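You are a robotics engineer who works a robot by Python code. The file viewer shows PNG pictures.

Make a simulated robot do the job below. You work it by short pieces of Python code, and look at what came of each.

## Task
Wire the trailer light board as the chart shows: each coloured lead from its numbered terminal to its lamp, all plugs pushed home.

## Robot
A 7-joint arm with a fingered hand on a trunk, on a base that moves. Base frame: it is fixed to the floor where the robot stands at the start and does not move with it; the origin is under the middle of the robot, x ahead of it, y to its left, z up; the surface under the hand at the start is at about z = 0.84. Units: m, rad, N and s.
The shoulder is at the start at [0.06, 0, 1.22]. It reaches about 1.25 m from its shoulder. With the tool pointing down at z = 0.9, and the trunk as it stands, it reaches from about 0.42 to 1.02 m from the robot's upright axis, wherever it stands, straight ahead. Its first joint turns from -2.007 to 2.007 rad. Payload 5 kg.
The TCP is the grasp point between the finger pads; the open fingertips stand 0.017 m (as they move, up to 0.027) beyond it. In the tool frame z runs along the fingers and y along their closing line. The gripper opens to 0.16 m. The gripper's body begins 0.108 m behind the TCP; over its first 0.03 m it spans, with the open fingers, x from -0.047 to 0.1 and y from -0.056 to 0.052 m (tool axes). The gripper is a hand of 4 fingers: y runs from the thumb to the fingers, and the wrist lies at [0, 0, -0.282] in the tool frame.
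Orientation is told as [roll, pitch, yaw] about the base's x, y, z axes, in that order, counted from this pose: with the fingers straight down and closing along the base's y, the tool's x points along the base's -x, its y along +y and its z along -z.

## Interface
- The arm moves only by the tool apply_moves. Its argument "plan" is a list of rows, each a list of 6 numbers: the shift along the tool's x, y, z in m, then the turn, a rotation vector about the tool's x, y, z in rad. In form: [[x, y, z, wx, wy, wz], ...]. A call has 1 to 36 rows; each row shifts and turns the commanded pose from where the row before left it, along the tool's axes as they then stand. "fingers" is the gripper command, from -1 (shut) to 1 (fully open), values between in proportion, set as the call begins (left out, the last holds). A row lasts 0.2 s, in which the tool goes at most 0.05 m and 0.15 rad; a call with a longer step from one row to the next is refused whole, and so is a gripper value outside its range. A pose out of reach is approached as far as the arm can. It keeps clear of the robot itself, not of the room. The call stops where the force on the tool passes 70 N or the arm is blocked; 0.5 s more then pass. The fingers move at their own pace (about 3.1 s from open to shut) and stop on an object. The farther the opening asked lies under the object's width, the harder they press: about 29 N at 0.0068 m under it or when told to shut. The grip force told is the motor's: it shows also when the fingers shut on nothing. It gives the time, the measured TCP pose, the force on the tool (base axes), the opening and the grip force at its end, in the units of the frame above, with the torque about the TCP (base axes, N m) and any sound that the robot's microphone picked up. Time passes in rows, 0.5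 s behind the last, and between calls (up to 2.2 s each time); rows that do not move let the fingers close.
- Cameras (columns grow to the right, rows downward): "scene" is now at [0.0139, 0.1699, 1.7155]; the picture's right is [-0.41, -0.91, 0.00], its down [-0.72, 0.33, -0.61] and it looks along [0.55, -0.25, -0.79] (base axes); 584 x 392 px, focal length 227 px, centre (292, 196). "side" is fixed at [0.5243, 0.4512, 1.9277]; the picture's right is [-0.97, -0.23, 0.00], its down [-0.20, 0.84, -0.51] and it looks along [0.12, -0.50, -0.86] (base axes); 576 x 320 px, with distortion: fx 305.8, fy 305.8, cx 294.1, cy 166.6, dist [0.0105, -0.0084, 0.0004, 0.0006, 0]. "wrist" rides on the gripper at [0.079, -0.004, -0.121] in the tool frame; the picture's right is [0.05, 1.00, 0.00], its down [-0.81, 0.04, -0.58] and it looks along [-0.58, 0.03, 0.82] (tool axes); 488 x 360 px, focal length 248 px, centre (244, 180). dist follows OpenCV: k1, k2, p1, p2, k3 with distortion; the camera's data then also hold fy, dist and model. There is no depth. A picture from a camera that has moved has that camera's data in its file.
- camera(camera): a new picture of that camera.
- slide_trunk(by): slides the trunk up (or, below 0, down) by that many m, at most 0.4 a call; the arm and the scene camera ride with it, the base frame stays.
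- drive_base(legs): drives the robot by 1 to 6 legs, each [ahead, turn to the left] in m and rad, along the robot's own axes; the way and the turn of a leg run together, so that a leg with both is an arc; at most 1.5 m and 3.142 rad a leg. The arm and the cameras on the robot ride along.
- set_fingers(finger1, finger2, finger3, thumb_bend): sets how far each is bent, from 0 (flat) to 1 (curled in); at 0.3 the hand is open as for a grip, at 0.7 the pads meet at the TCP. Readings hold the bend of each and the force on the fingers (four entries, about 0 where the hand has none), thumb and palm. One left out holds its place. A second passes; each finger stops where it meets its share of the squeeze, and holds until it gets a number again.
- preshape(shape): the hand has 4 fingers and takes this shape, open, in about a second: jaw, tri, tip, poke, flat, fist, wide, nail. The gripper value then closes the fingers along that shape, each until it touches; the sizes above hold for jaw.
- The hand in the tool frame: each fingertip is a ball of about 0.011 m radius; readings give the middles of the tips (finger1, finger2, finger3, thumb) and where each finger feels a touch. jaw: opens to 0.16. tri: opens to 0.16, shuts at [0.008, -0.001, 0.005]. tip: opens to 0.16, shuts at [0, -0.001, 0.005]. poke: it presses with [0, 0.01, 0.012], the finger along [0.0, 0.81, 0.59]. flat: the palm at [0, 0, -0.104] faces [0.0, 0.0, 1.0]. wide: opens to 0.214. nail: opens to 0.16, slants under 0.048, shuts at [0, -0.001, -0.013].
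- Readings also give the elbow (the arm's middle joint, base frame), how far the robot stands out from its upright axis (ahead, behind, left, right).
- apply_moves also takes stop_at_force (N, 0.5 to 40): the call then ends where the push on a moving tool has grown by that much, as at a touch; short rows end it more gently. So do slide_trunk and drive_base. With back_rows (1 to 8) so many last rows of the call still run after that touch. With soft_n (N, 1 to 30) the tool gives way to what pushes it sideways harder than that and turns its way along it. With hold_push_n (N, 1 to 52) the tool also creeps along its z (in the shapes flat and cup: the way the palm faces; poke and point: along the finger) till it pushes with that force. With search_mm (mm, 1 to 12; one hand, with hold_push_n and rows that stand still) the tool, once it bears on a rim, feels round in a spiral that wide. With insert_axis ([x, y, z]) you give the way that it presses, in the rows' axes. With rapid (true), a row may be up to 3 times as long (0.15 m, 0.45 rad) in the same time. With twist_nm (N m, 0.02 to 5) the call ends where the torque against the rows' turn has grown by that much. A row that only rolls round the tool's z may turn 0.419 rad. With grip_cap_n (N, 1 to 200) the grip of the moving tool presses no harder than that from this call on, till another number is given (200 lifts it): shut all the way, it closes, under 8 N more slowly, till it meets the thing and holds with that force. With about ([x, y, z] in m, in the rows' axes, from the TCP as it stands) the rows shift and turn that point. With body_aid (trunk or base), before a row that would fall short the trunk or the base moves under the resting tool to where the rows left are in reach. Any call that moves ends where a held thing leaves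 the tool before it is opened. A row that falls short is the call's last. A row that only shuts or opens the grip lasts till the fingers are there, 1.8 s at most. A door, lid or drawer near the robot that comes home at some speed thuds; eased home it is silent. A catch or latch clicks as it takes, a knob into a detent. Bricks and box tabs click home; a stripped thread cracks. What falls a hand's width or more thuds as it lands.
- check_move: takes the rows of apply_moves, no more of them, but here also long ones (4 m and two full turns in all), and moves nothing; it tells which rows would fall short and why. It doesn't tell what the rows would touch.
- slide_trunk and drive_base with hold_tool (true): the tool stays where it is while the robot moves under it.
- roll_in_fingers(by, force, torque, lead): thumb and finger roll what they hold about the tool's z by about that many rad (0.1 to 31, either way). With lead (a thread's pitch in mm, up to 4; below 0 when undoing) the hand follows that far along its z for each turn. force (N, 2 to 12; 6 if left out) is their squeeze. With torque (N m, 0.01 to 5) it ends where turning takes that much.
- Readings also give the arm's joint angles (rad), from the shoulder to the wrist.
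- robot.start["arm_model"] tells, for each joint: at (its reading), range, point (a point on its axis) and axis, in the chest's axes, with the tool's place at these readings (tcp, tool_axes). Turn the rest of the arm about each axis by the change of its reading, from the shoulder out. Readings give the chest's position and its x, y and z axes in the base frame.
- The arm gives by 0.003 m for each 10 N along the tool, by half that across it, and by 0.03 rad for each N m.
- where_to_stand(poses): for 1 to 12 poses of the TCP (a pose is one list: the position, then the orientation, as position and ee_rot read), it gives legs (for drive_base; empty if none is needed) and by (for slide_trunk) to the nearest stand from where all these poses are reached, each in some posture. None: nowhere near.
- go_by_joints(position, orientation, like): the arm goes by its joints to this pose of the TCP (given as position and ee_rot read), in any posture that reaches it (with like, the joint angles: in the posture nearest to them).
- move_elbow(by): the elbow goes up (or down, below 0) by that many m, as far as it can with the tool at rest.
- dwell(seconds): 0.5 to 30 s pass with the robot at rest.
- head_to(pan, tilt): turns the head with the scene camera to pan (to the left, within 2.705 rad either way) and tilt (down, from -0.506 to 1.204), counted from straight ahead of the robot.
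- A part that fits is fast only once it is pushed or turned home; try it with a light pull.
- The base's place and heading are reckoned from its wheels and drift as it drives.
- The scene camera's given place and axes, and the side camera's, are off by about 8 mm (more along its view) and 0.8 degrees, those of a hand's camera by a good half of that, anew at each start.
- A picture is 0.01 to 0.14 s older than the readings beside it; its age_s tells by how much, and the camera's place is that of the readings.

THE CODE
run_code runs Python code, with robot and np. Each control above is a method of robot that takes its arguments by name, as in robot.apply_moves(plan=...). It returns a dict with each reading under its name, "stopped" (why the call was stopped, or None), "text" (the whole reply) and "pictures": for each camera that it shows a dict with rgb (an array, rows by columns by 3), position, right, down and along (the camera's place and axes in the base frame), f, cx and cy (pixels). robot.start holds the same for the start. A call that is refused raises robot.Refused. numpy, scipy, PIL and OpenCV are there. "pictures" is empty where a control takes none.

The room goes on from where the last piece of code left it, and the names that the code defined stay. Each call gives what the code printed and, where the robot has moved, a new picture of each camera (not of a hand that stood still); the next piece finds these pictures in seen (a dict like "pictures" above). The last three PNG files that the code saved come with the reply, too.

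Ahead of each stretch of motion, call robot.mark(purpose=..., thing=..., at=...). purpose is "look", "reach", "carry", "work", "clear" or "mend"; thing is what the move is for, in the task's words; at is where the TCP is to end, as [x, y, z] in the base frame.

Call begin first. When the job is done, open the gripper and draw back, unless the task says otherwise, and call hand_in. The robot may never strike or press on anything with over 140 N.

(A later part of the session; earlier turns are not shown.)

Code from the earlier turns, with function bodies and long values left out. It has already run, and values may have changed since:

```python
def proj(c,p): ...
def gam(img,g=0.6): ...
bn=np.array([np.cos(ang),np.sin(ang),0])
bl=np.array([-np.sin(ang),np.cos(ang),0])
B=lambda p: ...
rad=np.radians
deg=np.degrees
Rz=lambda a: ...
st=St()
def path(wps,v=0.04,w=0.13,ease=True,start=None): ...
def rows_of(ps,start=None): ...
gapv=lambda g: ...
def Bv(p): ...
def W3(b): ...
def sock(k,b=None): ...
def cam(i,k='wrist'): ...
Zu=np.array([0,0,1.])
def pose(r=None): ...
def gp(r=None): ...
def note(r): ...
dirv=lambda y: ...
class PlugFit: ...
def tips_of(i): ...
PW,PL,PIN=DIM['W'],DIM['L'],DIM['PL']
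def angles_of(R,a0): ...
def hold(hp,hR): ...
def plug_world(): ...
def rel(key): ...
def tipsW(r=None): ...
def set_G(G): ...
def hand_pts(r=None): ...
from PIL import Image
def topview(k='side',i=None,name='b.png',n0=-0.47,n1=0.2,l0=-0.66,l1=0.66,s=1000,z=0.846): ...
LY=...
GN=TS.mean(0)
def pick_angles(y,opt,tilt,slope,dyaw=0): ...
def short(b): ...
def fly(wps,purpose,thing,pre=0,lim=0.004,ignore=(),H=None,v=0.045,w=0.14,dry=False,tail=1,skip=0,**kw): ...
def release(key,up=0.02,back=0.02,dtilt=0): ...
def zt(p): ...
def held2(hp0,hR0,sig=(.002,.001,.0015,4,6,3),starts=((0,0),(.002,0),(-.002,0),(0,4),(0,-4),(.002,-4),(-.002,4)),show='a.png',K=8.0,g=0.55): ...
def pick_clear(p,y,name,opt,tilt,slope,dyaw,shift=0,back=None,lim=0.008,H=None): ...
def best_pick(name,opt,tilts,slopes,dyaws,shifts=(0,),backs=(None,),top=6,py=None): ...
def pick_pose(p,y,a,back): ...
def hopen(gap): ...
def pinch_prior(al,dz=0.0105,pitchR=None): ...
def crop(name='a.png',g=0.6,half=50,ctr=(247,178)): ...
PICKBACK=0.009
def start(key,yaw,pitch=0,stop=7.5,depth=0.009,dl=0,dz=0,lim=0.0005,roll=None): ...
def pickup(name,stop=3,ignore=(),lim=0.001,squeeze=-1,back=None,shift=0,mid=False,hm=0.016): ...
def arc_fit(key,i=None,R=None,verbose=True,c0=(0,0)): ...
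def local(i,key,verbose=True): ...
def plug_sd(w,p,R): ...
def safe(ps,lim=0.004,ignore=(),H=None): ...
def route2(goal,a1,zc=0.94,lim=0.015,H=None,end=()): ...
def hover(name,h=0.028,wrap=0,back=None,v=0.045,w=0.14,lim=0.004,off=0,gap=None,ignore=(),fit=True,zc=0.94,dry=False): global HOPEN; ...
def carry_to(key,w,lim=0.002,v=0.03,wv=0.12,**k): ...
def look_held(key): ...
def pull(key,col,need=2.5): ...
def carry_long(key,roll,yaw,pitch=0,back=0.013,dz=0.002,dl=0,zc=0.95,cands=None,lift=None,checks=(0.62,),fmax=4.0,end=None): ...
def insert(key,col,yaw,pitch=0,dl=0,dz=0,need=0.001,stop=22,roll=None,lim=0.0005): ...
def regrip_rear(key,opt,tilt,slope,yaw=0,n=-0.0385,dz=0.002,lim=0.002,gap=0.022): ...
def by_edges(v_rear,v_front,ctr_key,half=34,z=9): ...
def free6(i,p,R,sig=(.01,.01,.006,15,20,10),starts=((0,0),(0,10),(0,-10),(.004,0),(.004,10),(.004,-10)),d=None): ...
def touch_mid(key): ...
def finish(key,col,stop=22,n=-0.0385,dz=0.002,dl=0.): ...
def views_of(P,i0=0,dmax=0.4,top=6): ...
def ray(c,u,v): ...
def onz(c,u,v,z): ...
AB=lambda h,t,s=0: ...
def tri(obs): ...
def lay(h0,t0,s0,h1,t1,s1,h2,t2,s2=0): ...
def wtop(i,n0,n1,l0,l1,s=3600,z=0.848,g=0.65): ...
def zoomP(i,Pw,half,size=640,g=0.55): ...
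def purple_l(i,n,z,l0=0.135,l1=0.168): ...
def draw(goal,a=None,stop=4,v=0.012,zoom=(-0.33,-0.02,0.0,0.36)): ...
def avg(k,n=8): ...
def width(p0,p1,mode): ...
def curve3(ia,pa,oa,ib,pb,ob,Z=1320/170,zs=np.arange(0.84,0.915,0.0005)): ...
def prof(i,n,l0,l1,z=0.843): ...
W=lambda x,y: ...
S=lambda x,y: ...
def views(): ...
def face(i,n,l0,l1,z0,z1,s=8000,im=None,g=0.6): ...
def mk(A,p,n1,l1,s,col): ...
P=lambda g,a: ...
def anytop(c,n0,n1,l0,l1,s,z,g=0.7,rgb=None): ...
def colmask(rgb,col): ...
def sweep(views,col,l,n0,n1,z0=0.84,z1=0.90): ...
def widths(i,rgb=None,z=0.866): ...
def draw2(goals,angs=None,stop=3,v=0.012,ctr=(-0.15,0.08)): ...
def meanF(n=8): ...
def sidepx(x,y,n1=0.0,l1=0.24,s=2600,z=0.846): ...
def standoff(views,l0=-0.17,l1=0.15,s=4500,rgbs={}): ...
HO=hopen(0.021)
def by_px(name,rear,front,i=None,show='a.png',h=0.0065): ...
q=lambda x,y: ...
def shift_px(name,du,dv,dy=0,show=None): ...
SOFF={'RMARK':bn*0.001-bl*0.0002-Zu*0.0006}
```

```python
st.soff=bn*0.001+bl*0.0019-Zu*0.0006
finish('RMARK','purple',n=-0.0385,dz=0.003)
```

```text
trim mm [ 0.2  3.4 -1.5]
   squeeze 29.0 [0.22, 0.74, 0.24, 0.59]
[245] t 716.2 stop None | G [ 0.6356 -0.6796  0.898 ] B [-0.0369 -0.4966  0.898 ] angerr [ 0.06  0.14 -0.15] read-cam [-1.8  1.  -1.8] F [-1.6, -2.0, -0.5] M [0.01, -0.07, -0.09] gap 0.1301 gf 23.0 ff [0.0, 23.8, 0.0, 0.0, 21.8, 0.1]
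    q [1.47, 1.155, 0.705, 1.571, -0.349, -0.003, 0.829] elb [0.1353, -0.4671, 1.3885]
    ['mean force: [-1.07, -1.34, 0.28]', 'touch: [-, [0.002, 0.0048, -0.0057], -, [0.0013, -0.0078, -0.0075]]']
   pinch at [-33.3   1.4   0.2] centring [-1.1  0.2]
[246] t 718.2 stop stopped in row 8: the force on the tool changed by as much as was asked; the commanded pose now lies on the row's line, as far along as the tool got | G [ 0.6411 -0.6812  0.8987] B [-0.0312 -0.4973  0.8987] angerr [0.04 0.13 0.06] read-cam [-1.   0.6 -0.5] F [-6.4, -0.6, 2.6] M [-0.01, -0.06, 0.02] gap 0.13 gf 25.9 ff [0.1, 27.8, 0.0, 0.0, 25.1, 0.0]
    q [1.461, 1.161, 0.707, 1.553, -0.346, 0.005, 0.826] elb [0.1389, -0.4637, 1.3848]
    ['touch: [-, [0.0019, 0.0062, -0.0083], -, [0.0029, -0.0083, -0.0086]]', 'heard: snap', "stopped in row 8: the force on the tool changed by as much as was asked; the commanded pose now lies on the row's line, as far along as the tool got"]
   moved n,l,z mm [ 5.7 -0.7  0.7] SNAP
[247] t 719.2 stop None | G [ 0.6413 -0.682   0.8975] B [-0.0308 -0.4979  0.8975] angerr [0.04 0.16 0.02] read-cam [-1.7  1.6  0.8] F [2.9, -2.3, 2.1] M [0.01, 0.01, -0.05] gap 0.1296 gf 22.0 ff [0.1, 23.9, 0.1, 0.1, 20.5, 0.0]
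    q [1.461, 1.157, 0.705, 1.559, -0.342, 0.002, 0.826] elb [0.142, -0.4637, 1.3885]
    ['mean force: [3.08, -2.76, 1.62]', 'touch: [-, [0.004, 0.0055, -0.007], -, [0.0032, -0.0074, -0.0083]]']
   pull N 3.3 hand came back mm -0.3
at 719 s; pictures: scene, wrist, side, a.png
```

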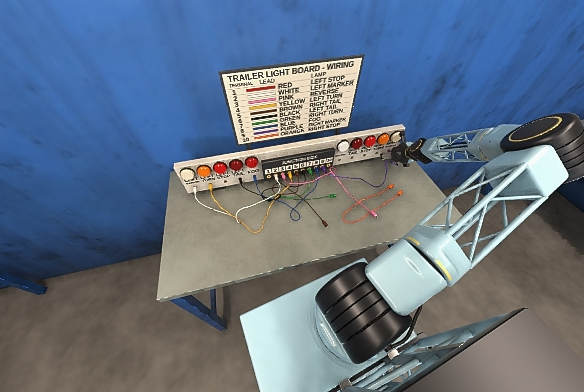

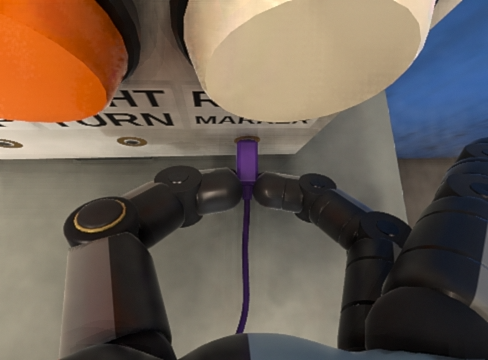

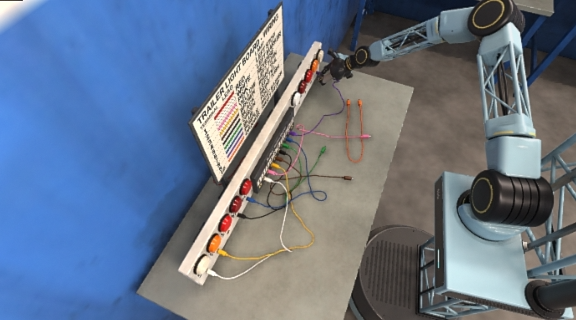

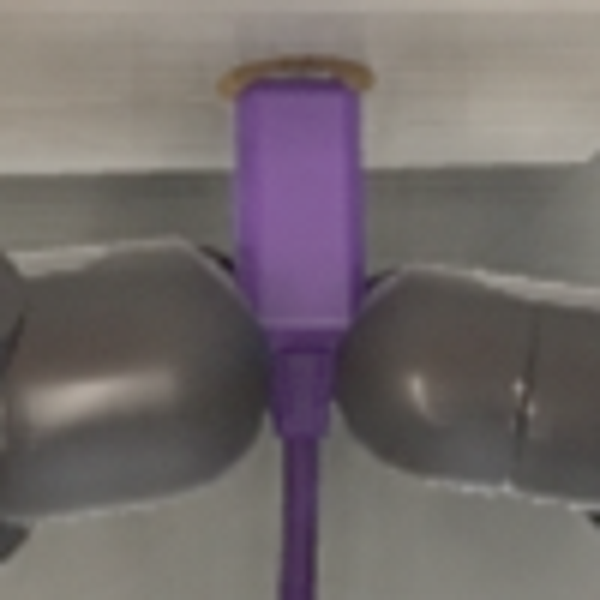

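```python
HOPEN=HO
for nm in ('orange1','orange2'):
    print(nm); best_pick(nm,'A',(34,),(4,7),(0,10,20,30,-10,-20,-30),top=7)
topview()
```

```text
orange1
(0.0071, 34, 7, -30, 0, None, {'th2-orange2': 7.1})
(0.0059, 34, 4, -30, 0, None, {'f1-table': 5.9, 'th2-orange2': 7.6})
(-0.0, 34, 4, -20, 0, None, {'f1-table': 5.9, 'th-orange2': 1.5, 'th2-orange2': -0.0})
(-0.0007, 34, 7, -20, 0, None, {'th-orange2': 0.8, 'th2-orange2': -0.7})
(-0.0058, 34, 4, -10, 0, None, {'f1-table': 5.9, 'th-orange2': -4.3, 'th2-orange2': -5.8})
(-0.0069, 34, 7, -10, 0, None, {'th-orange2': -5.4, 'th2-orange2': -6.9})
(-0.0101, 34, 4, 30, 0, None, {'f1-table': 5.9, 'th-orange2': -8.6, 'th2-orange2': -10.1})
orange2
(0.008, 34, 7, 10, 0, None, {})
(0.008, 34, 7, 20, 0, None, {})
(0.008, 34, 7, 30, 0, None, {})
(0.0063, 34, 7, -30, 0, None, {'f2-orange1': 6.3})
(0.0062, 34, 7, 0, 0, None, {'f2-orange1': 6.2})
(0.006, 34, 7, -20, 0, None, {'f2-orange1': 6.0})
(0.0058, 34, 4, 10, 0, None, {'f1-table': 5.8, 'f2-orange1': 6.3})
at 719 s; pictures: b.png
```

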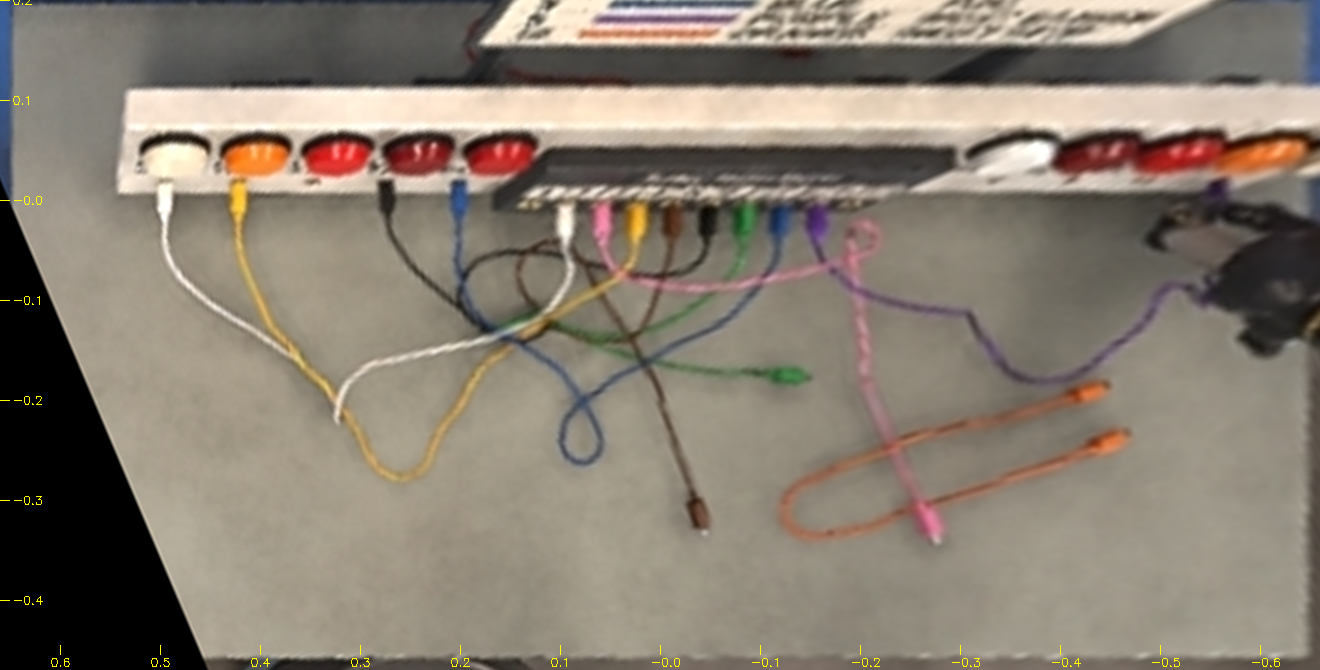

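```python
release('RMARK'); HOPEN=hand_pts()
st.thing='orange lead'; st.pick=dict(opt='A',tilt=34,slope=6,dyaw=-27)
print(short(pick_clear(*LY['orange1'],'orange1',**st.pick)))
hover('orange1',h=0.026,gap=0.021,fit=False,zc=0.945)
p,y=LY['orange1']; PlugFit(st.i,p,Rz(rad(y)),tips_of(st.i),half=45).show(p,Rz(rad(y)),'a.png',g=0.6); print(proj(cam(st.i),p))
```

```text
[248] t 721.5 stop None | G [ 0.6182 -0.6748  0.9178] B [-0.0548 -0.4948  0.9178] angerr [-0.07  0.22 -0.13] read-cam [-1.4 -0.1  0.2] F [0.8, -1.1, 0.5] M [0.0, 0.0, 0.0] gap 0.0237 gf 0.1 ff [0.0, 0.0, 0.0, 0.0, 0.0, 0.1]
    q [1.506, 1.114, 0.721, 1.621, -0.339, -0.002, 0.82] elb [0.122, -0.4596, 1.4075]
{'th-orange2': 6.6, 'th2-orange2': 5.1}
tool yaw -193.0 -> -107.0
via (0.5, 0.35, 0) wrist dist 0.611 {}
[249] t 725.3 stop None | G [ 0.4892 -0.5716  0.8802] B [-0.1995 -0.4152  0.8802] angerr [ 0.12 -0.49  0.15] read-cam [-0.9 -0.3  1. ] F [0.5, 0.2, -0.5] M [0.01, -0.04, 0.01] gap 0.0205 gf 0.1 ff [0.0, 0.0, 0.0, 0.0, 0.0, 0.0]
    q [0.813, 0.838, 0.056, 1.951, -1.789, 0.478, 1.232] elb [0.3365, -0.2908, 1.5204]
    ['mean force: [-0.19, -0.37, 0.53]']
[241.8856 145.1759]
at 725 s; pictures: scene, wrist, side, a.png
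```

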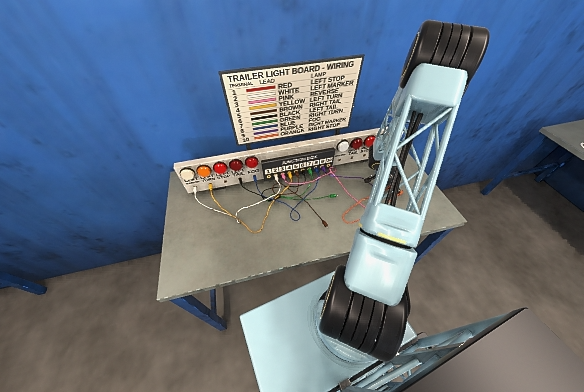

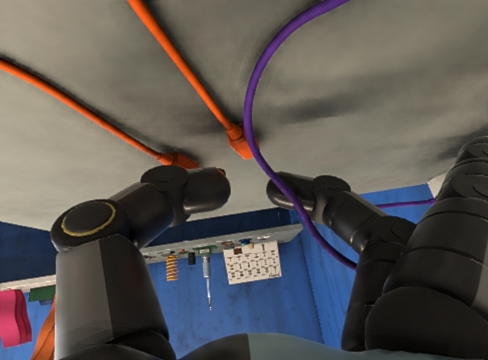

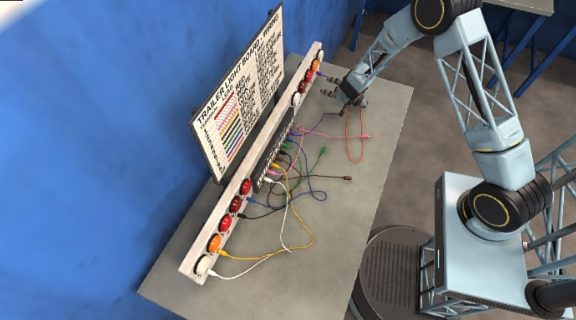

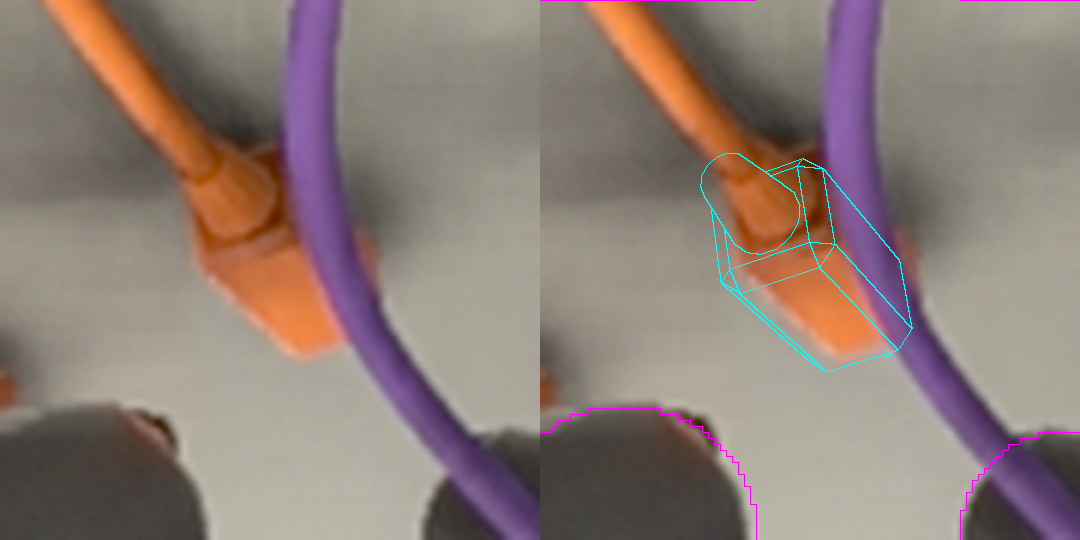

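```python
shift_px('orange1',2.3,-1.0,0)
pickup('orange1'); crop()
```

```text
orange1 [-0.1964 -0.42    0.847 ] -80.44430276446766
[250] t 727.8 stop stopped in row 7: the force on the tool changed by as much as was asked; the commanded pose now lies on the row's line, as far along as the tool got | G [ 0.4875 -0.5673  0.8554] B [-0.2019 -0.4112  0.8554] angerr [-0.01  0.23  0.25] read-cam [-0.4  0.7  0.8] F [-0.5, 0.6, 1.5] M [0.05, 0.03, 0.02] gap 0.0206 gf 0.0 ff [0.0, 0.0, 0.1, 0.0, 1.9, 0.1]
    q [0.803, 0.883, 0.054, 1.943, -1.831, 0.499, 1.285] elb [0.3513, -0.2954, 1.5006]
    ['touch: [-, -, -, [0.0077, -0.023, -0.0025]]', "stopped in row 7: the force on the tool changed by as much as was asked; the commanded pose now lies on the row's line, as far along as the tool got"]
   tip heights mm [20.3 17.6 53.8 12.8] touch z [None, None, None, 0.8393] zt 0.8405 off along,across mm -1.1 -2.3
[251] t 730.5 stop None | G [ 0.4868 -0.5681  0.8569] B [-0.2025 -0.4122  0.8569] angerr [ 0.04  0.32 -0.25] read-cam [0.3 1.5 0.6] F [-0.2, -0.7, 3.4] M [0.02, 0.05, -0.01] gap 0.13 gf 25.3 ff [0.0, 27.2, 0.1, 0.0, 24.1, 0.0]
    q [0.803, 0.883, 0.054, 1.941, -1.822, 0.501, 1.283] elb [0.3483, -0.2973, 1.4999]
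    ['mean force: [0.98, 0.48, 3.09]', 'touch: [-, [-0.0004, 0.0059, -0.0063], -, [0.0033, -0.008, -0.0064]]']
   tips [0.0001, 0.0131, -0.0118] [0.0003, -0.0155, -0.0141] behind centre mm 9.4
held: shift mm [ 9.3 -0.4 -0.2] rot [-0.3  3.3 -0.3] cost 13371 [16419, 16417, 16425, 16342, 16664] tips mid in plug mm [-19.1  -0.8   9.8]
   plug roll,pitch,yaw [   5.4    3.3 -107.7] pinch square to -107.4
at 731 s; pictures: scene, wrist, side, a.png
```

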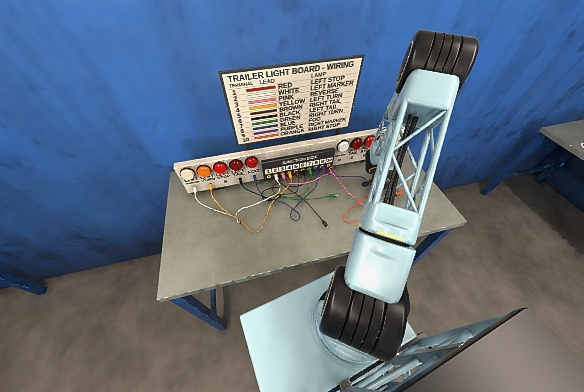

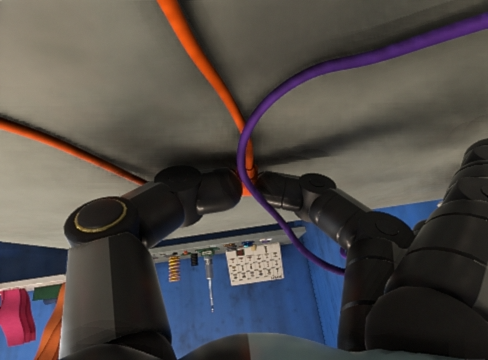

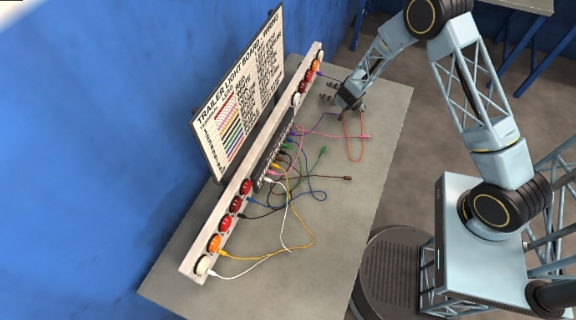

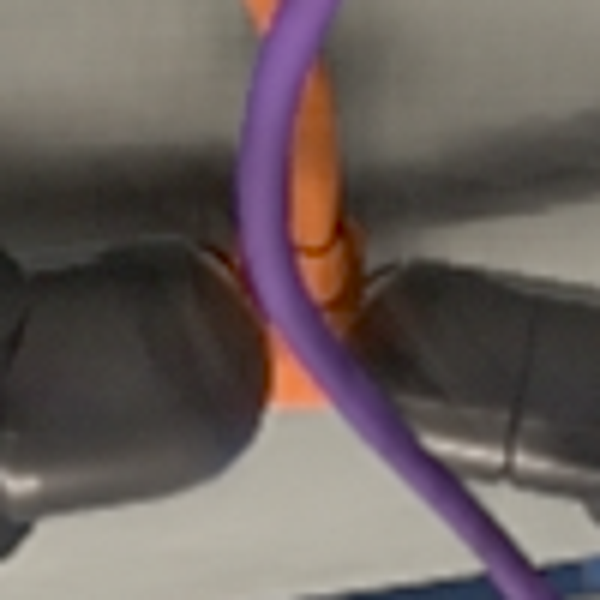

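```python
pt,Rt=pose(); hp,hR=pinch_prior(0.0094,0.0105,Rt.T@Rz(rad(-107.4))); hold(hp,hR)
g=gp()
fly([(g+Zu*0.02-bn*0.016,st.a+[3,0,0,0]),(g+Zu*0.062-bn*0.02+bl*0.02,st.a+[15,0,3,0])],'carry','orange lead',v=0.02,w=0.1,tail=1,skip=3,lim=0.001)
held2(st.hp,st.hR,sig=(.002,.0004,.0006,2.5,2,1.2),K=12,starts=((0,0),(.002,0),(-.002,0)),show='a.png')
```

```text
[252] t 732.1 stop None | G [ 0.4641 -0.5768  0.9087] B [-0.2233 -0.4245  0.9087] angerr [ 0.21  0.12 -0.22] read-cam [ 1.   1.  -0.1] F [-0.2, 0.2, -0.3] M [-0.02, 0.0, 0.02] gap 0.1286 gf 24.2 ff [0.0, 25.6, 0.0, 0.1, 23.9, 0.0]
    q [0.97, 0.717, 0.161, 2.143, -2.309, 0.456, 1.45] elb [0.2681, -0.2946, 1.5633]
    ['touch: [-, [0.0001, 0.0055, -0.0061], -, [0.0028, -0.0082, -0.0059]]']
held: shift mm [ 2.6 -0.6  0.1] rot [-1.9 -1.3  0.7] cost 6717 [7396, 7404, 7410] tips mid in plug mm [-11.9  -1.3  10.2]
at 732 s; pictures: scene, wrist, side, a.png
```

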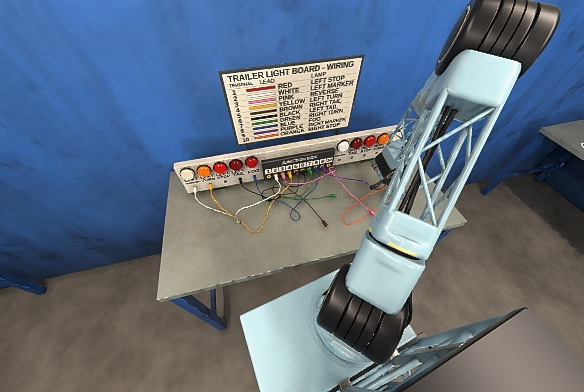

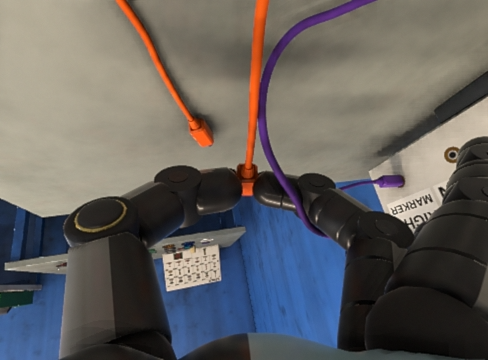

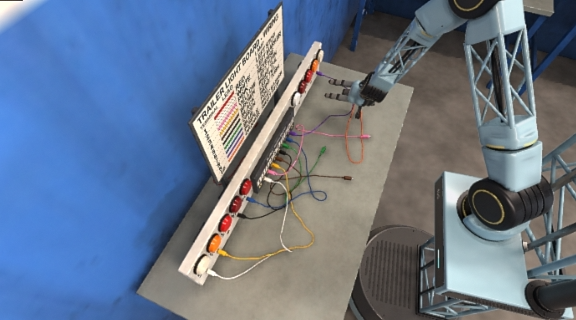

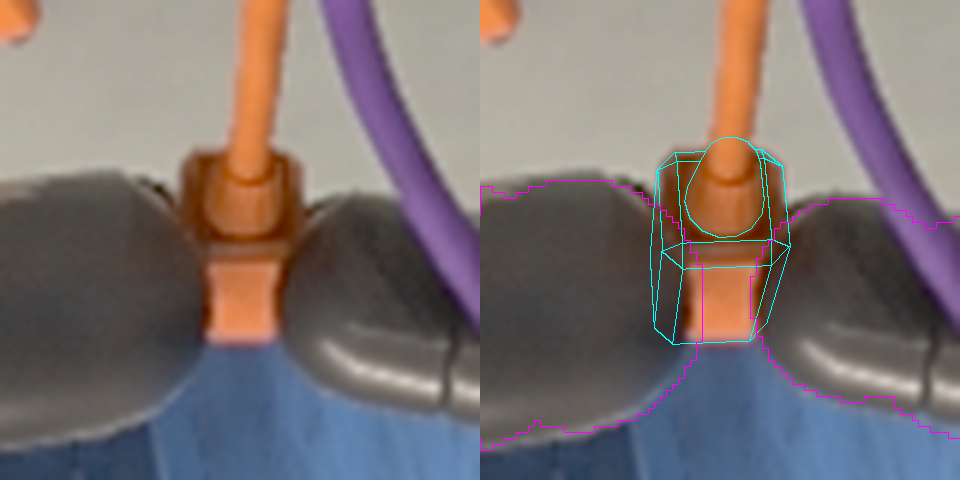

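```python
st.thing='orange lead'
R=Rz(rad(-82))@st.hR.T; a=angles_of(R,st.a); print(st.a,a)
ctr=W3([-0.214,-0.385,0]); ctr[2]=0.8393+0.0065
tip=ctr+dirv(-82)*(PL/2+PIN)
ps=path([(tip+Zu*0.025,a),(tip+Zu*0.004,a)],0.012,0.08,ease=False); print(short(safe(ps,0.004)))
ps+=[(ps[-1][0]-[0,0,0.0013*j],ps[-1][1]) for j in range(1,6)]
robot.mark(purpose='mend',thing='orange lead: set its plug down to free the purple cord from the hand',at=[float(x) for x in ps[-3][0]])
r=robot.apply_moves(plan=rows_of(ps),stop_at_force=3); st.a=np.array(a); note(r); print(Bv(tipsW()),B(plug_world()[0]))
Image.fromarray(gam(cam(st.i)['rgb'],0.55)).resize((1220,900),Image.LANCZOS).save('a.png')
```

```text
[-91.7571  34.      10.0138   3.    ] [-82.1057  32.722    2.8859   3.    ]
{}
[253] t 736.0 stop stopped in row 10: the force on the tool changed by as much as was asked; the commanded pose now lies on the row's line, as far along as the tool got | G [ 0.4843 -0.5629  0.8463] B [-0.2058 -0.4074  0.8463] angerr [ 0.1  -0.27  0.08] read-cam [-1.8  1.7  1.5] F [0.6, -0.9, 0.9] M [-0.02, 0.0, -0.04] gap 0.1286 gf 24.9 ff [0.0, 25.6, 0.0, 0.0, 24.0, 0.0]
    q [0.927, 0.833, 0.145, 2.101, -2.365, 0.464, 1.333] elb [0.3033, -0.3137, 1.5243]
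    ['touch: [-, [0.0005, 0.0045, -0.0055], -, [0.0016, -0.0079, -0.0063]]', "stopped in row 10: the force on the tool changed by as much as was asked; the commanded pose now lies on the row's line, as far along as the tool got"]
[[-0.1067 -0.3076  0.8549]
 [-0.2047 -0.3706  0.8567]
 [-0.0906 -0.3554  0.8878]
 [-0.2311 -0.3782  0.8563]] [-0.213  -0.3853  0.8464]
at 736 s; pictures: scene, wrist, side, a.png
```

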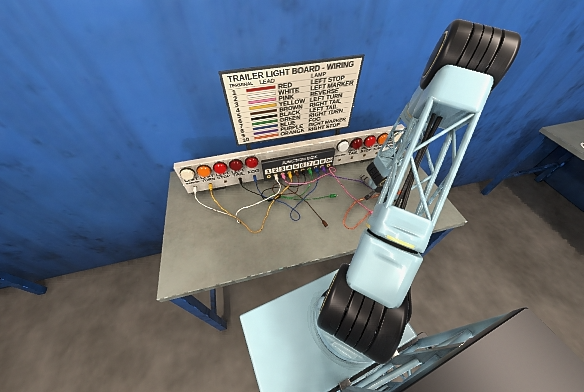

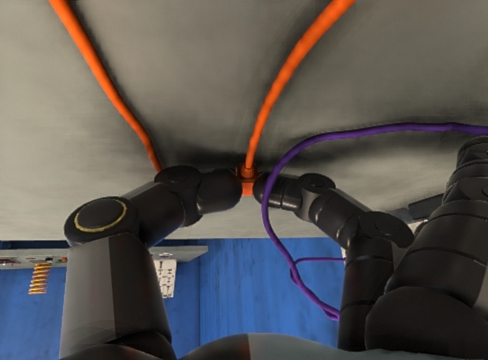

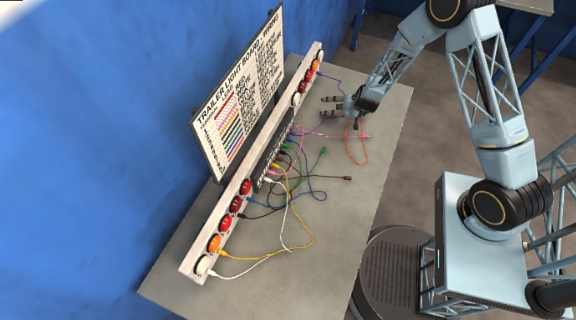

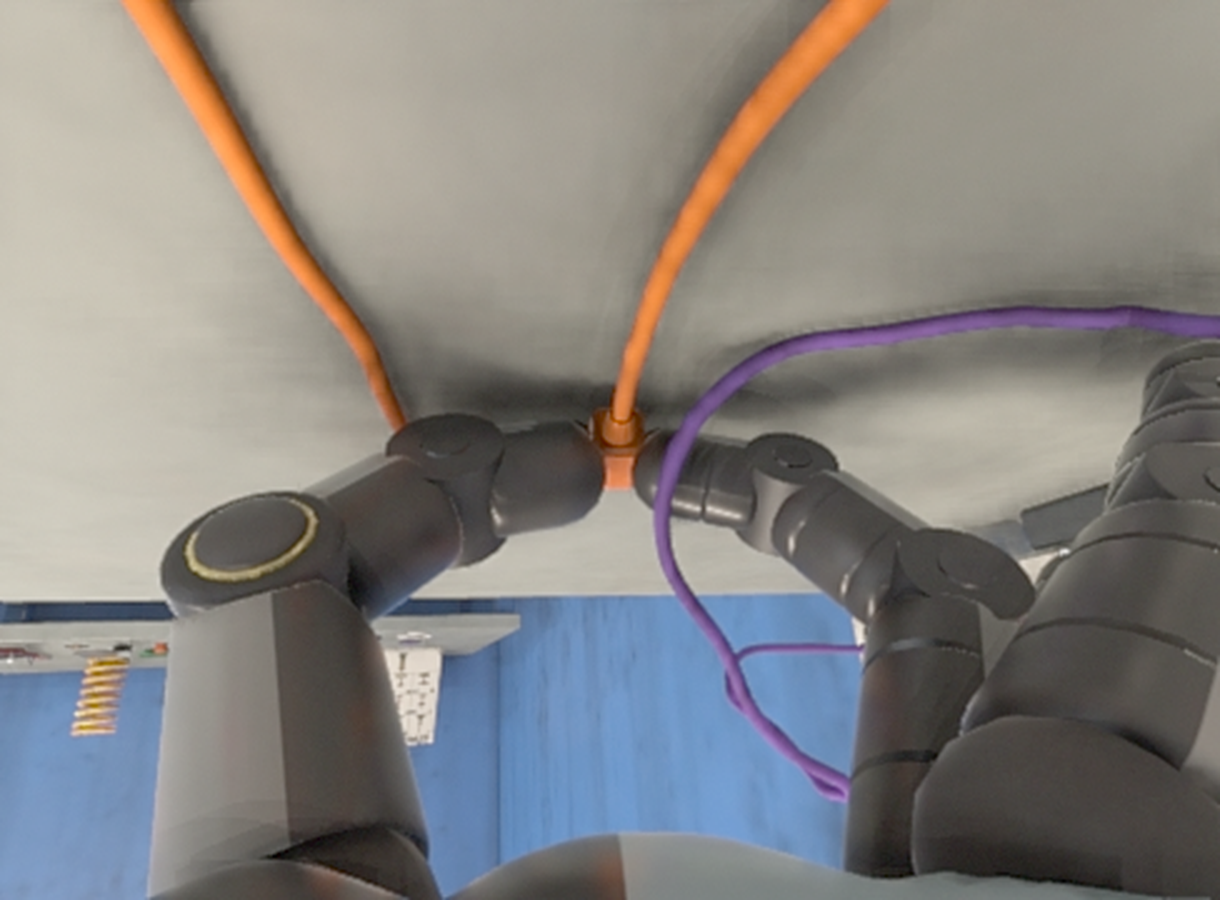

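```python
p,R=plug_world(); LY['orange1']=(p.copy(),-82.0); set_G(GN); g=gp(); zt_=pose()[1][:,2]
fly([(g-zt_*0.03+Zu*0.004,st.a+[0,0,3,0]),(g-zt_*0.085+Zu*0.012+bn*0.014,st.a+[0,0,4,0])],'mend','purple lead: let it out of the hand',pre=2,H=hopen(0.03),ignore=('orange1','orange2'),v=0.02,w=0.1,tail=2,fingers=gapv(0.032),lim=-0.002)
HOPEN=hand_pts()
Image.fromarray(gam(cam(st.i)['rgb'],0.55)).resize((1220,900),Image.LANCZOS).save('a.png')
Image.fromarray(gam(avg('side',3),0.65)).resize((1400,1200),Image.LANCZOS,box=(290,50,395,140)).save('b.png')
```

```text
[254] t 739.0 stop None | G [ 0.4754 -0.4859  0.9376] B [-0.2278 -0.3331  0.9376] angerr [-0.35  0.09  0.26] read-cam [0.8 2.  1.7] F [0.0, 0.0, 0.7] M [-0.03, 0.03, -0.02] gap 0.0296 gf 0.0 ff [0.1, 0.0, 0.0, 0.1, 0.0, 0.1]
    q [0.946, 0.644, 0.204, 2.236, -2.335, 0.44, 1.349] elb [0.2631, -0.2636, 1.5898]
    ['mean force: [-0.1, 0.15, 0.13]']
at 739 s; pictures: scene, wrist, side, a.png, b.png
```

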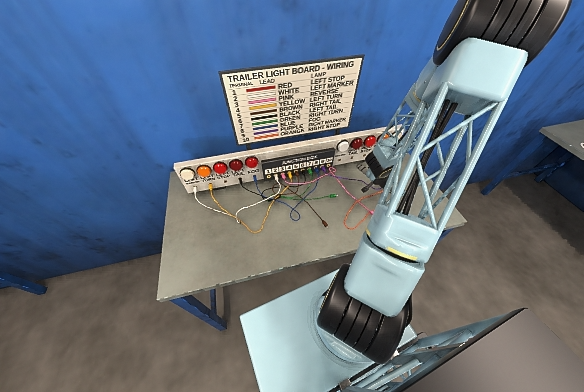

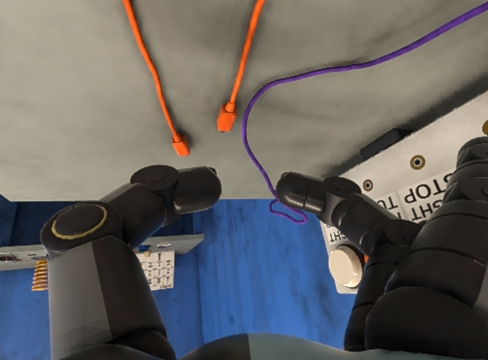

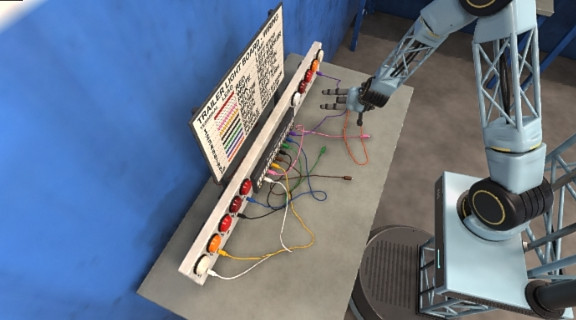

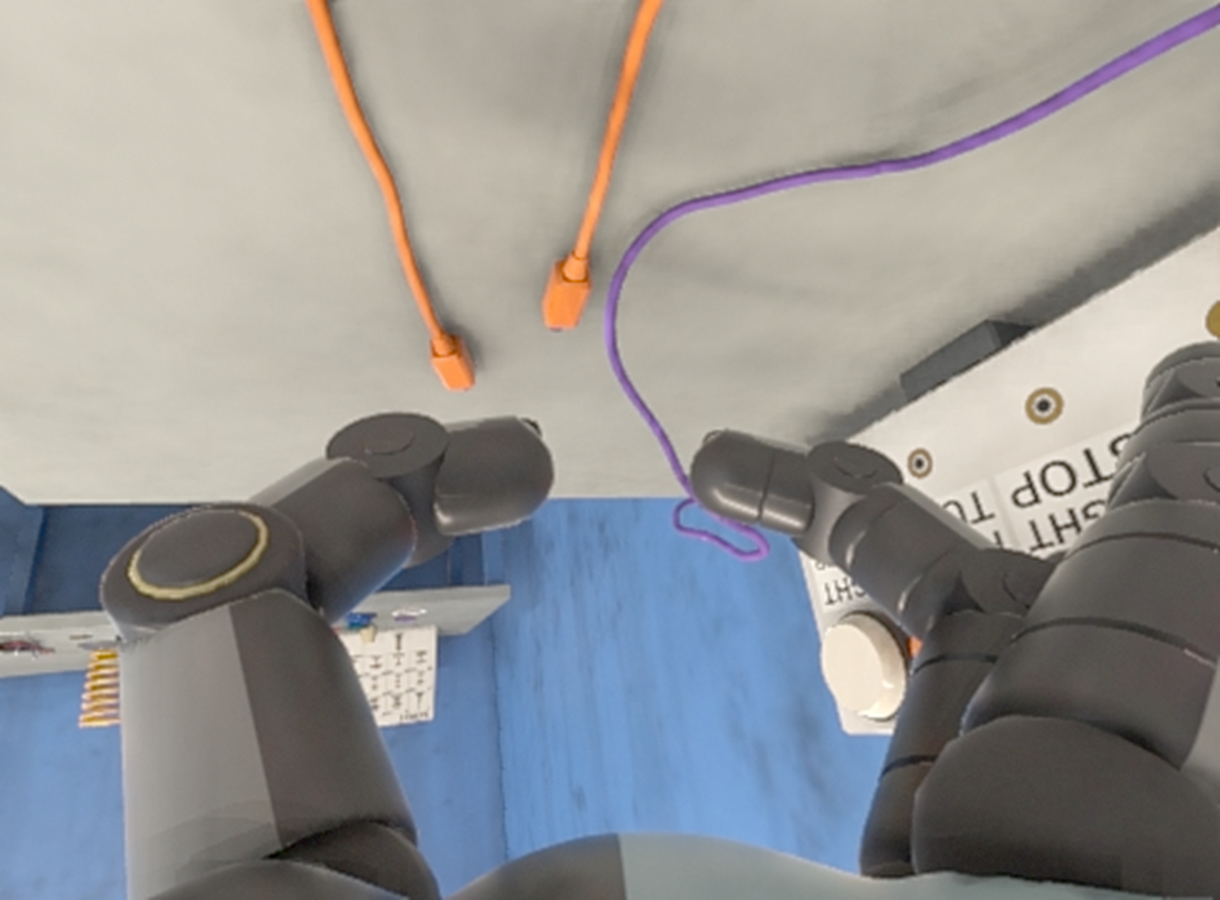

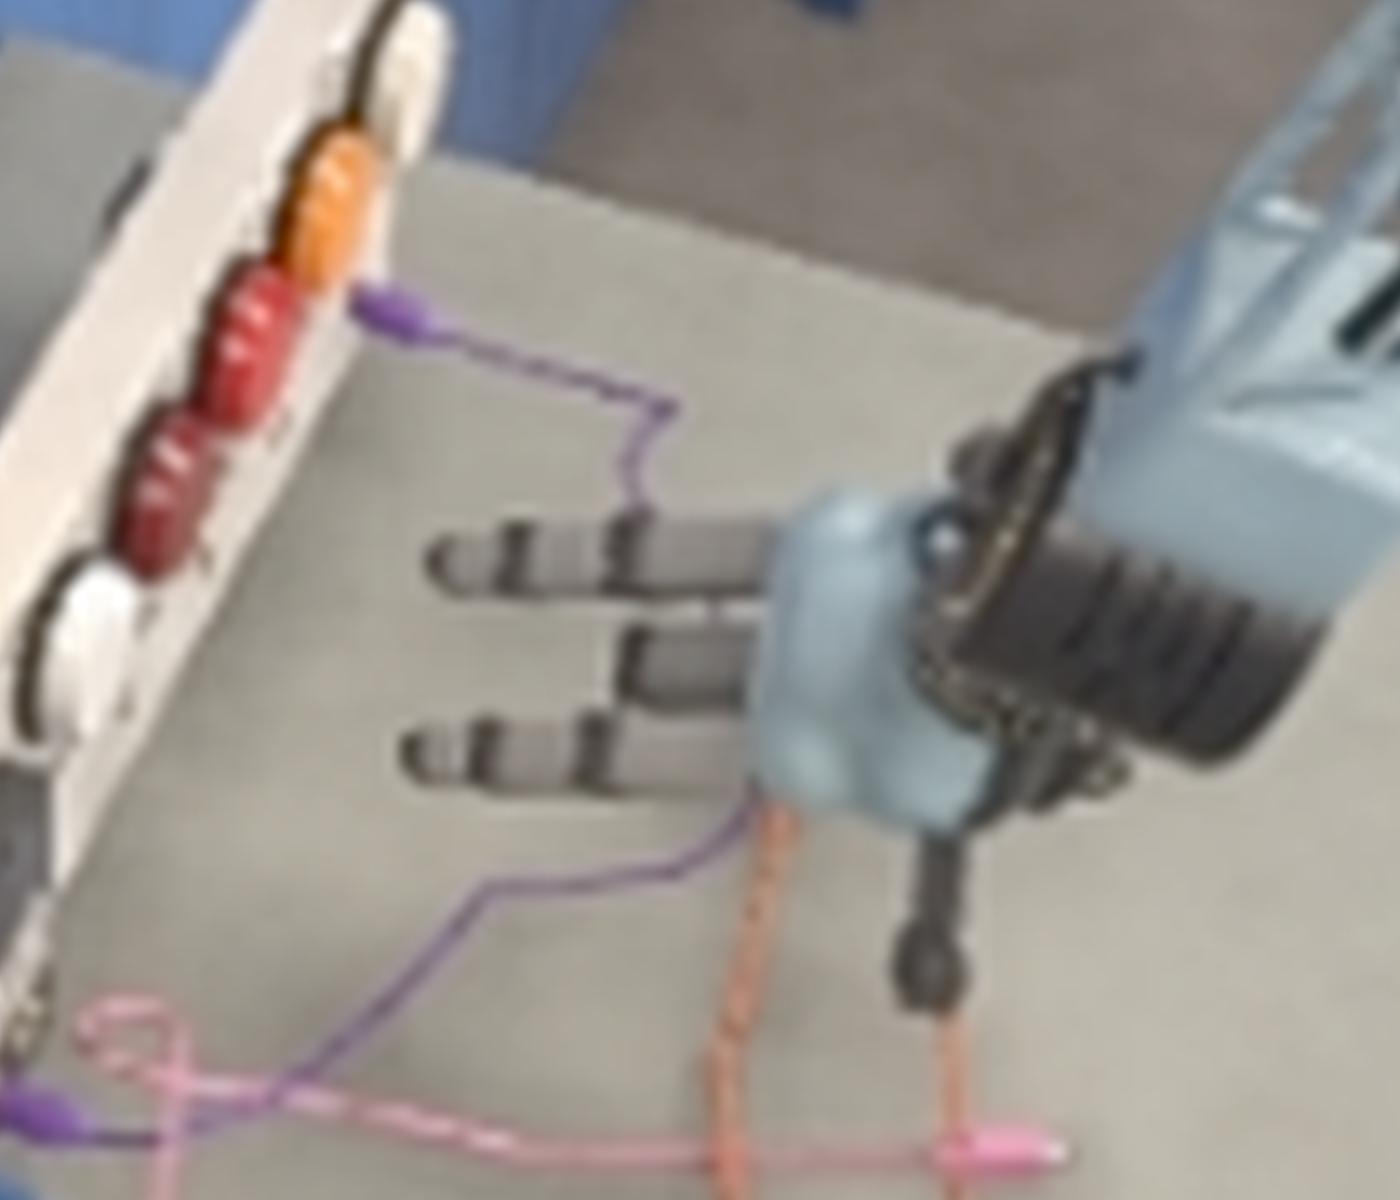

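```python
c=cam(st.i); r0=onz(c,228.6,110.6,0.8458); t0=onz(c,222.4,131.0,0.8458); y=deg(np.arctan2(*(t0-r0)[1::-1])); p=r0+dirv(y)*PL/2; p[2]=zt(p)+0.0065; print(B(p),y,np.linalg.norm(t0-r0))
LY['orange1']=(p,y); PlugFit(st.i,p,Rz(rad(y)),tips_of(st.i),half=30).show(p,Rz(rad(y)),'b.png',g=0.6)
HOPEN=HO; best_pick('orange1','A',(34,),(6,8),(0,10,-10),top=6)
```

```text
[-0.2128 -0.3889  0.8468] -92.62369168661643 0.032671557952758196
(0.008, 34, 6, 0, 0, None, {})
(0.008, 34, 6, 10, 0, None, {})
(0.008, 34, 6, -10, 0, None, {})
(0.008, 34, 8, 0, 0, None, {})
(0.008, 34, 8, 10, 0, None, {})
(0.008, 34, 8, -10, 0, None, {})
at 739 s; pictures: b.png
```

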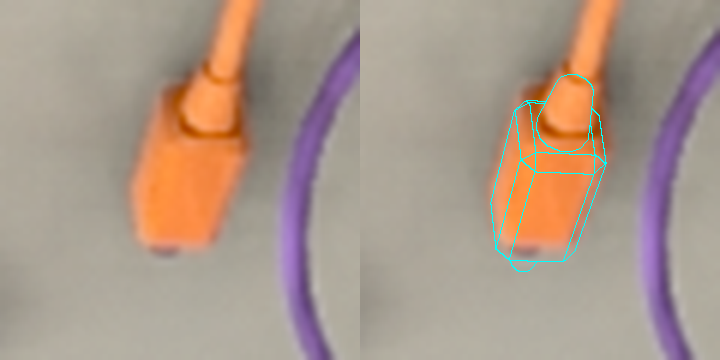

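```python
shift_px('orange1',0.3,-2.5,0)
st.pick=dict(opt='A',tilt=34,slope=7,dyaw=5); p,y=LY['orange1']; a=pick_angles(y,**st.pick); g=pick_pose(p,y,a,PICKBACK)+Zu*0.022
w=[(g-bn*0.05+bl*0.025+Zu*0.035,a),(g-bn*0.046+bl*0.008+Zu*0.003,a),(g-bn*0.02,a),(g,a)]
fly(w,'reach','orange lead',H=HO,v=0.018,w=0.1,tail=2,fingers=gapv(0.021)); HOPEN=hand_pts()
Image.fromarray(gam(cam(st.i)['rgb'],0.55)).resize((1220,900),Image.LANCZOS).save('b.png')
PlugFit(st.i,p,Rz(rad(y)),tips_of(st.i),half=45).show(p,Rz(rad(y)),'a.png',g=0.6); print(proj(cam(st.i),p))
```

```text
orange1 [-0.2137 -0.3851  0.8468] -92.62369168661643
[255] t 741.5 stop None | G [ 0.4825 -0.5296  0.8809] B [-0.2133 -0.375   0.8809] angerr [-0.01  0.11  0.  ] read-cam [ 0.1 -0.4  0.2] F [-0.3, -0.3, 0.2] M [-0.03, -0.02, -0.01] gap 0.0205 gf 0.1 ff [0.0, 0.0, 0.0, 0.0, 0.0, 0.1]
    q [0.972, 0.799, 0.206, 2.124, -2.36, 0.513, 1.417] elb [0.2841, -0.3156, 1.5327]
    ['mean force: [-0.18, 0.26, -0.22]']
[233.9055 147.7216]
at 742 s; pictures: scene, wrist, side, b.png, a.png
```

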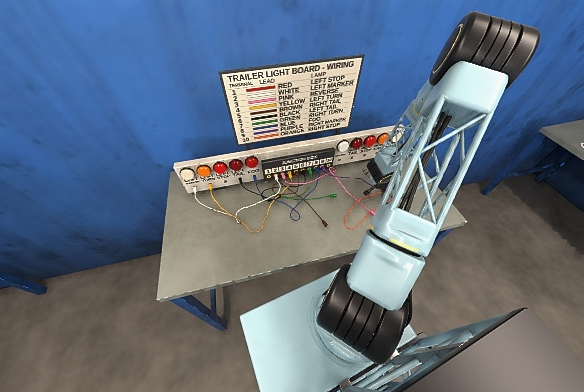

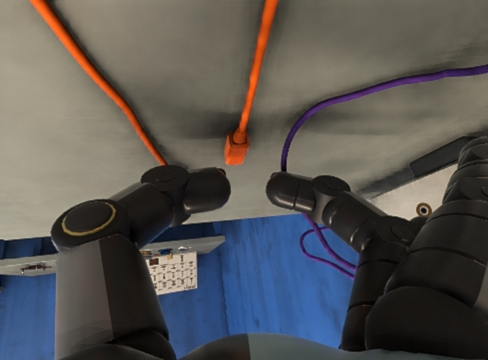

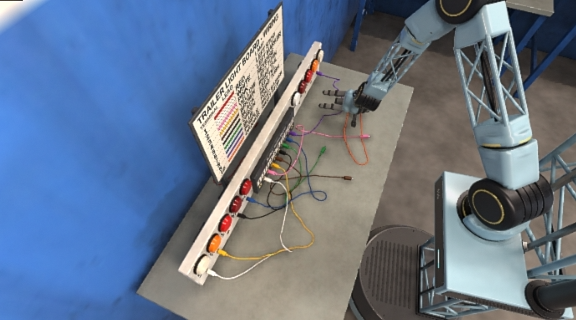

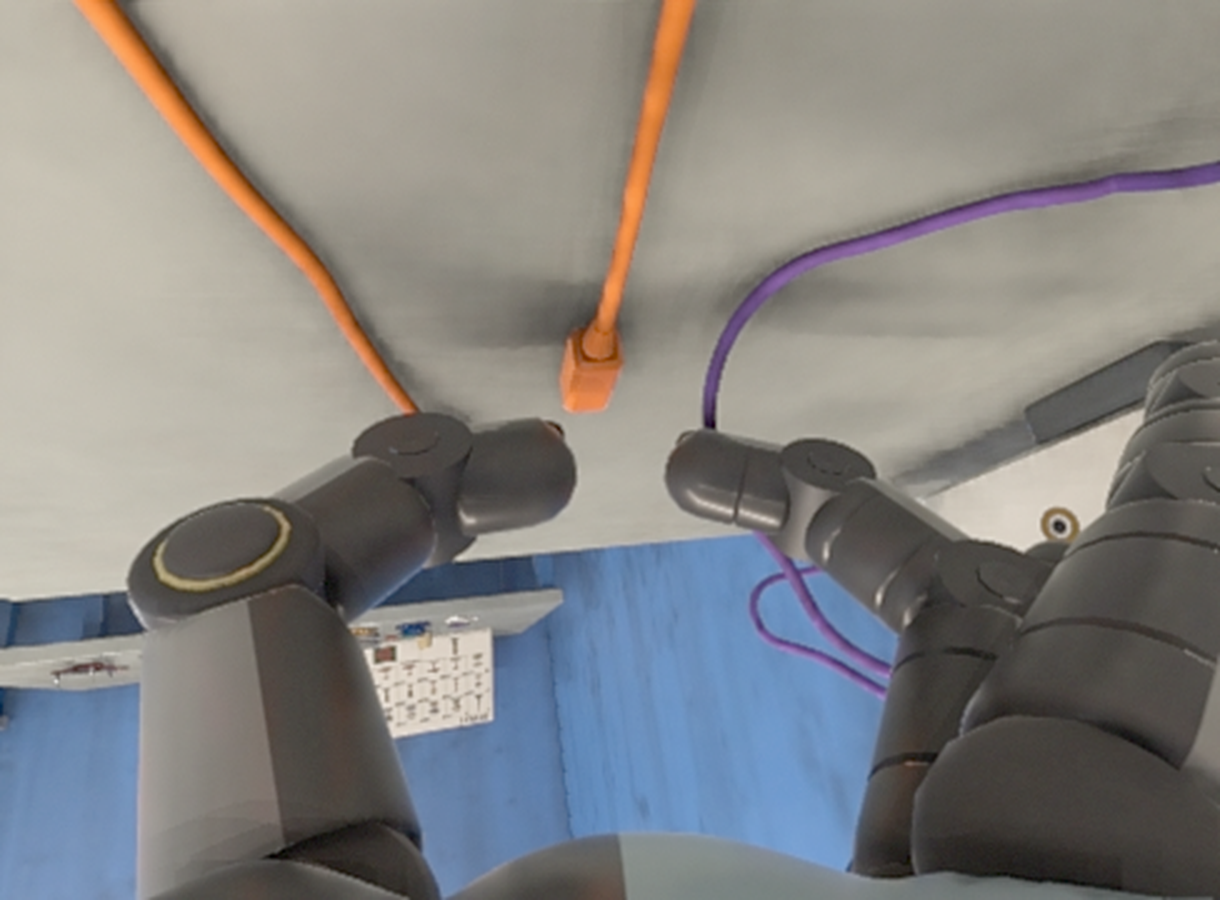

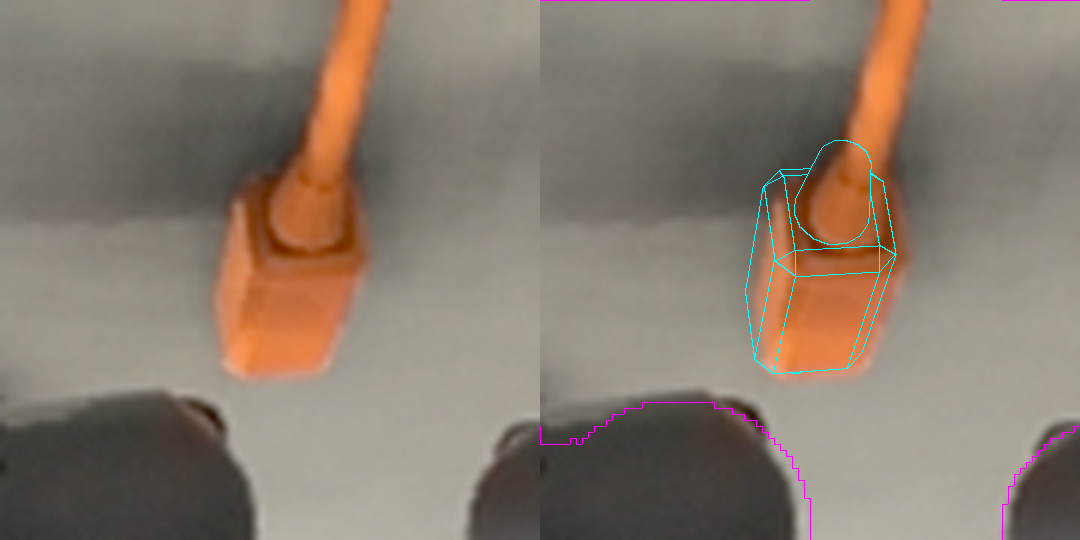

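```python
shift_px('orange1',2.2,0.7,0)
pickup('orange1'); crop(); Image.fromarray(gam(cam(st.i)['rgb'],0.55)).resize((1220,900),Image.LANCZOS).save('b.png')
```

```text
orange1 [-0.2118 -0.3861  0.8468] -92.62369168661643
[256] t 743.5 stop stopped in row 5: the force on the tool changed by as much as was asked; the commanded pose now lies on the row's line, as far along as the tool got | G [ 0.4828 -0.5321  0.8555] B [-0.2126 -0.3773  0.8555] angerr [-0.02  0.17 -0.07] read-cam [-0.9  0.7  1.4] F [0.2, 0.8, 1.6] M [-0.02, 0.03, -0.03] gap 0.0205 gf 0.0 ff [0.0, 0.0, 0.0, 0.1, 0.8, 0.0]
    q [0.981, 0.853, 0.209, 2.103, -2.402, 0.541, 1.449] elb [0.2899, -0.3318, 1.5127]
    ['touch: [-, -, -, [0.0084, -0.0241, -0.0035]]', "stopped in row 5: the force on the tool changed by as much as was asked; the commanded pose now lies on the row's line, as far along as the tool got"]
   tip heights mm [23.1 18.9 52.9 12.9] touch z [None, None, None, 0.8393] zt 0.8403 off along,across mm 0.2 0.4
[257] t 746.2 stop None | G [ 0.4829 -0.5315  0.8567] B [-0.2125 -0.3767  0.8567] angerr [0.06 0.01 0.01] read-cam [-0.1  1.  -0.7] F [0.1, -0.4, 2.9] M [0.04, 0.02, -0.02] gap 0.1265 gf 24.9 ff [0.0, 25.4, 0.1, 0.1, 25.3, 0.0]
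    q [0.984, 0.853, 0.213, 2.103, -2.407, 0.539, 1.452] elb [0.29, -0.3308, 1.5138]
    ['mean force: [-0.35, -0.05, 3.17]', 'touch: [-, [0.0008, 0.0049, -0.0056], -, [0.0016, -0.0076, -0.006]]']
   tips [0.0002, 0.0118, -0.0119] [-0.0003, -0.0172, -0.0132] behind centre mm 9.1
held: shift mm [ 0.9 -0.   0.1] rot [-0.7 -0.1 -0. ] cost 5446 [5848, 5848, 5839, 5853, 5844] tips mid in plug mm [-10.   -1.2  10.3]
   plug roll,pitch,yaw [  6.3  -0.1 -87.7] pinch square to -87.6
at 746 s; pictures: scene, wrist, side, a.png, b.png
```

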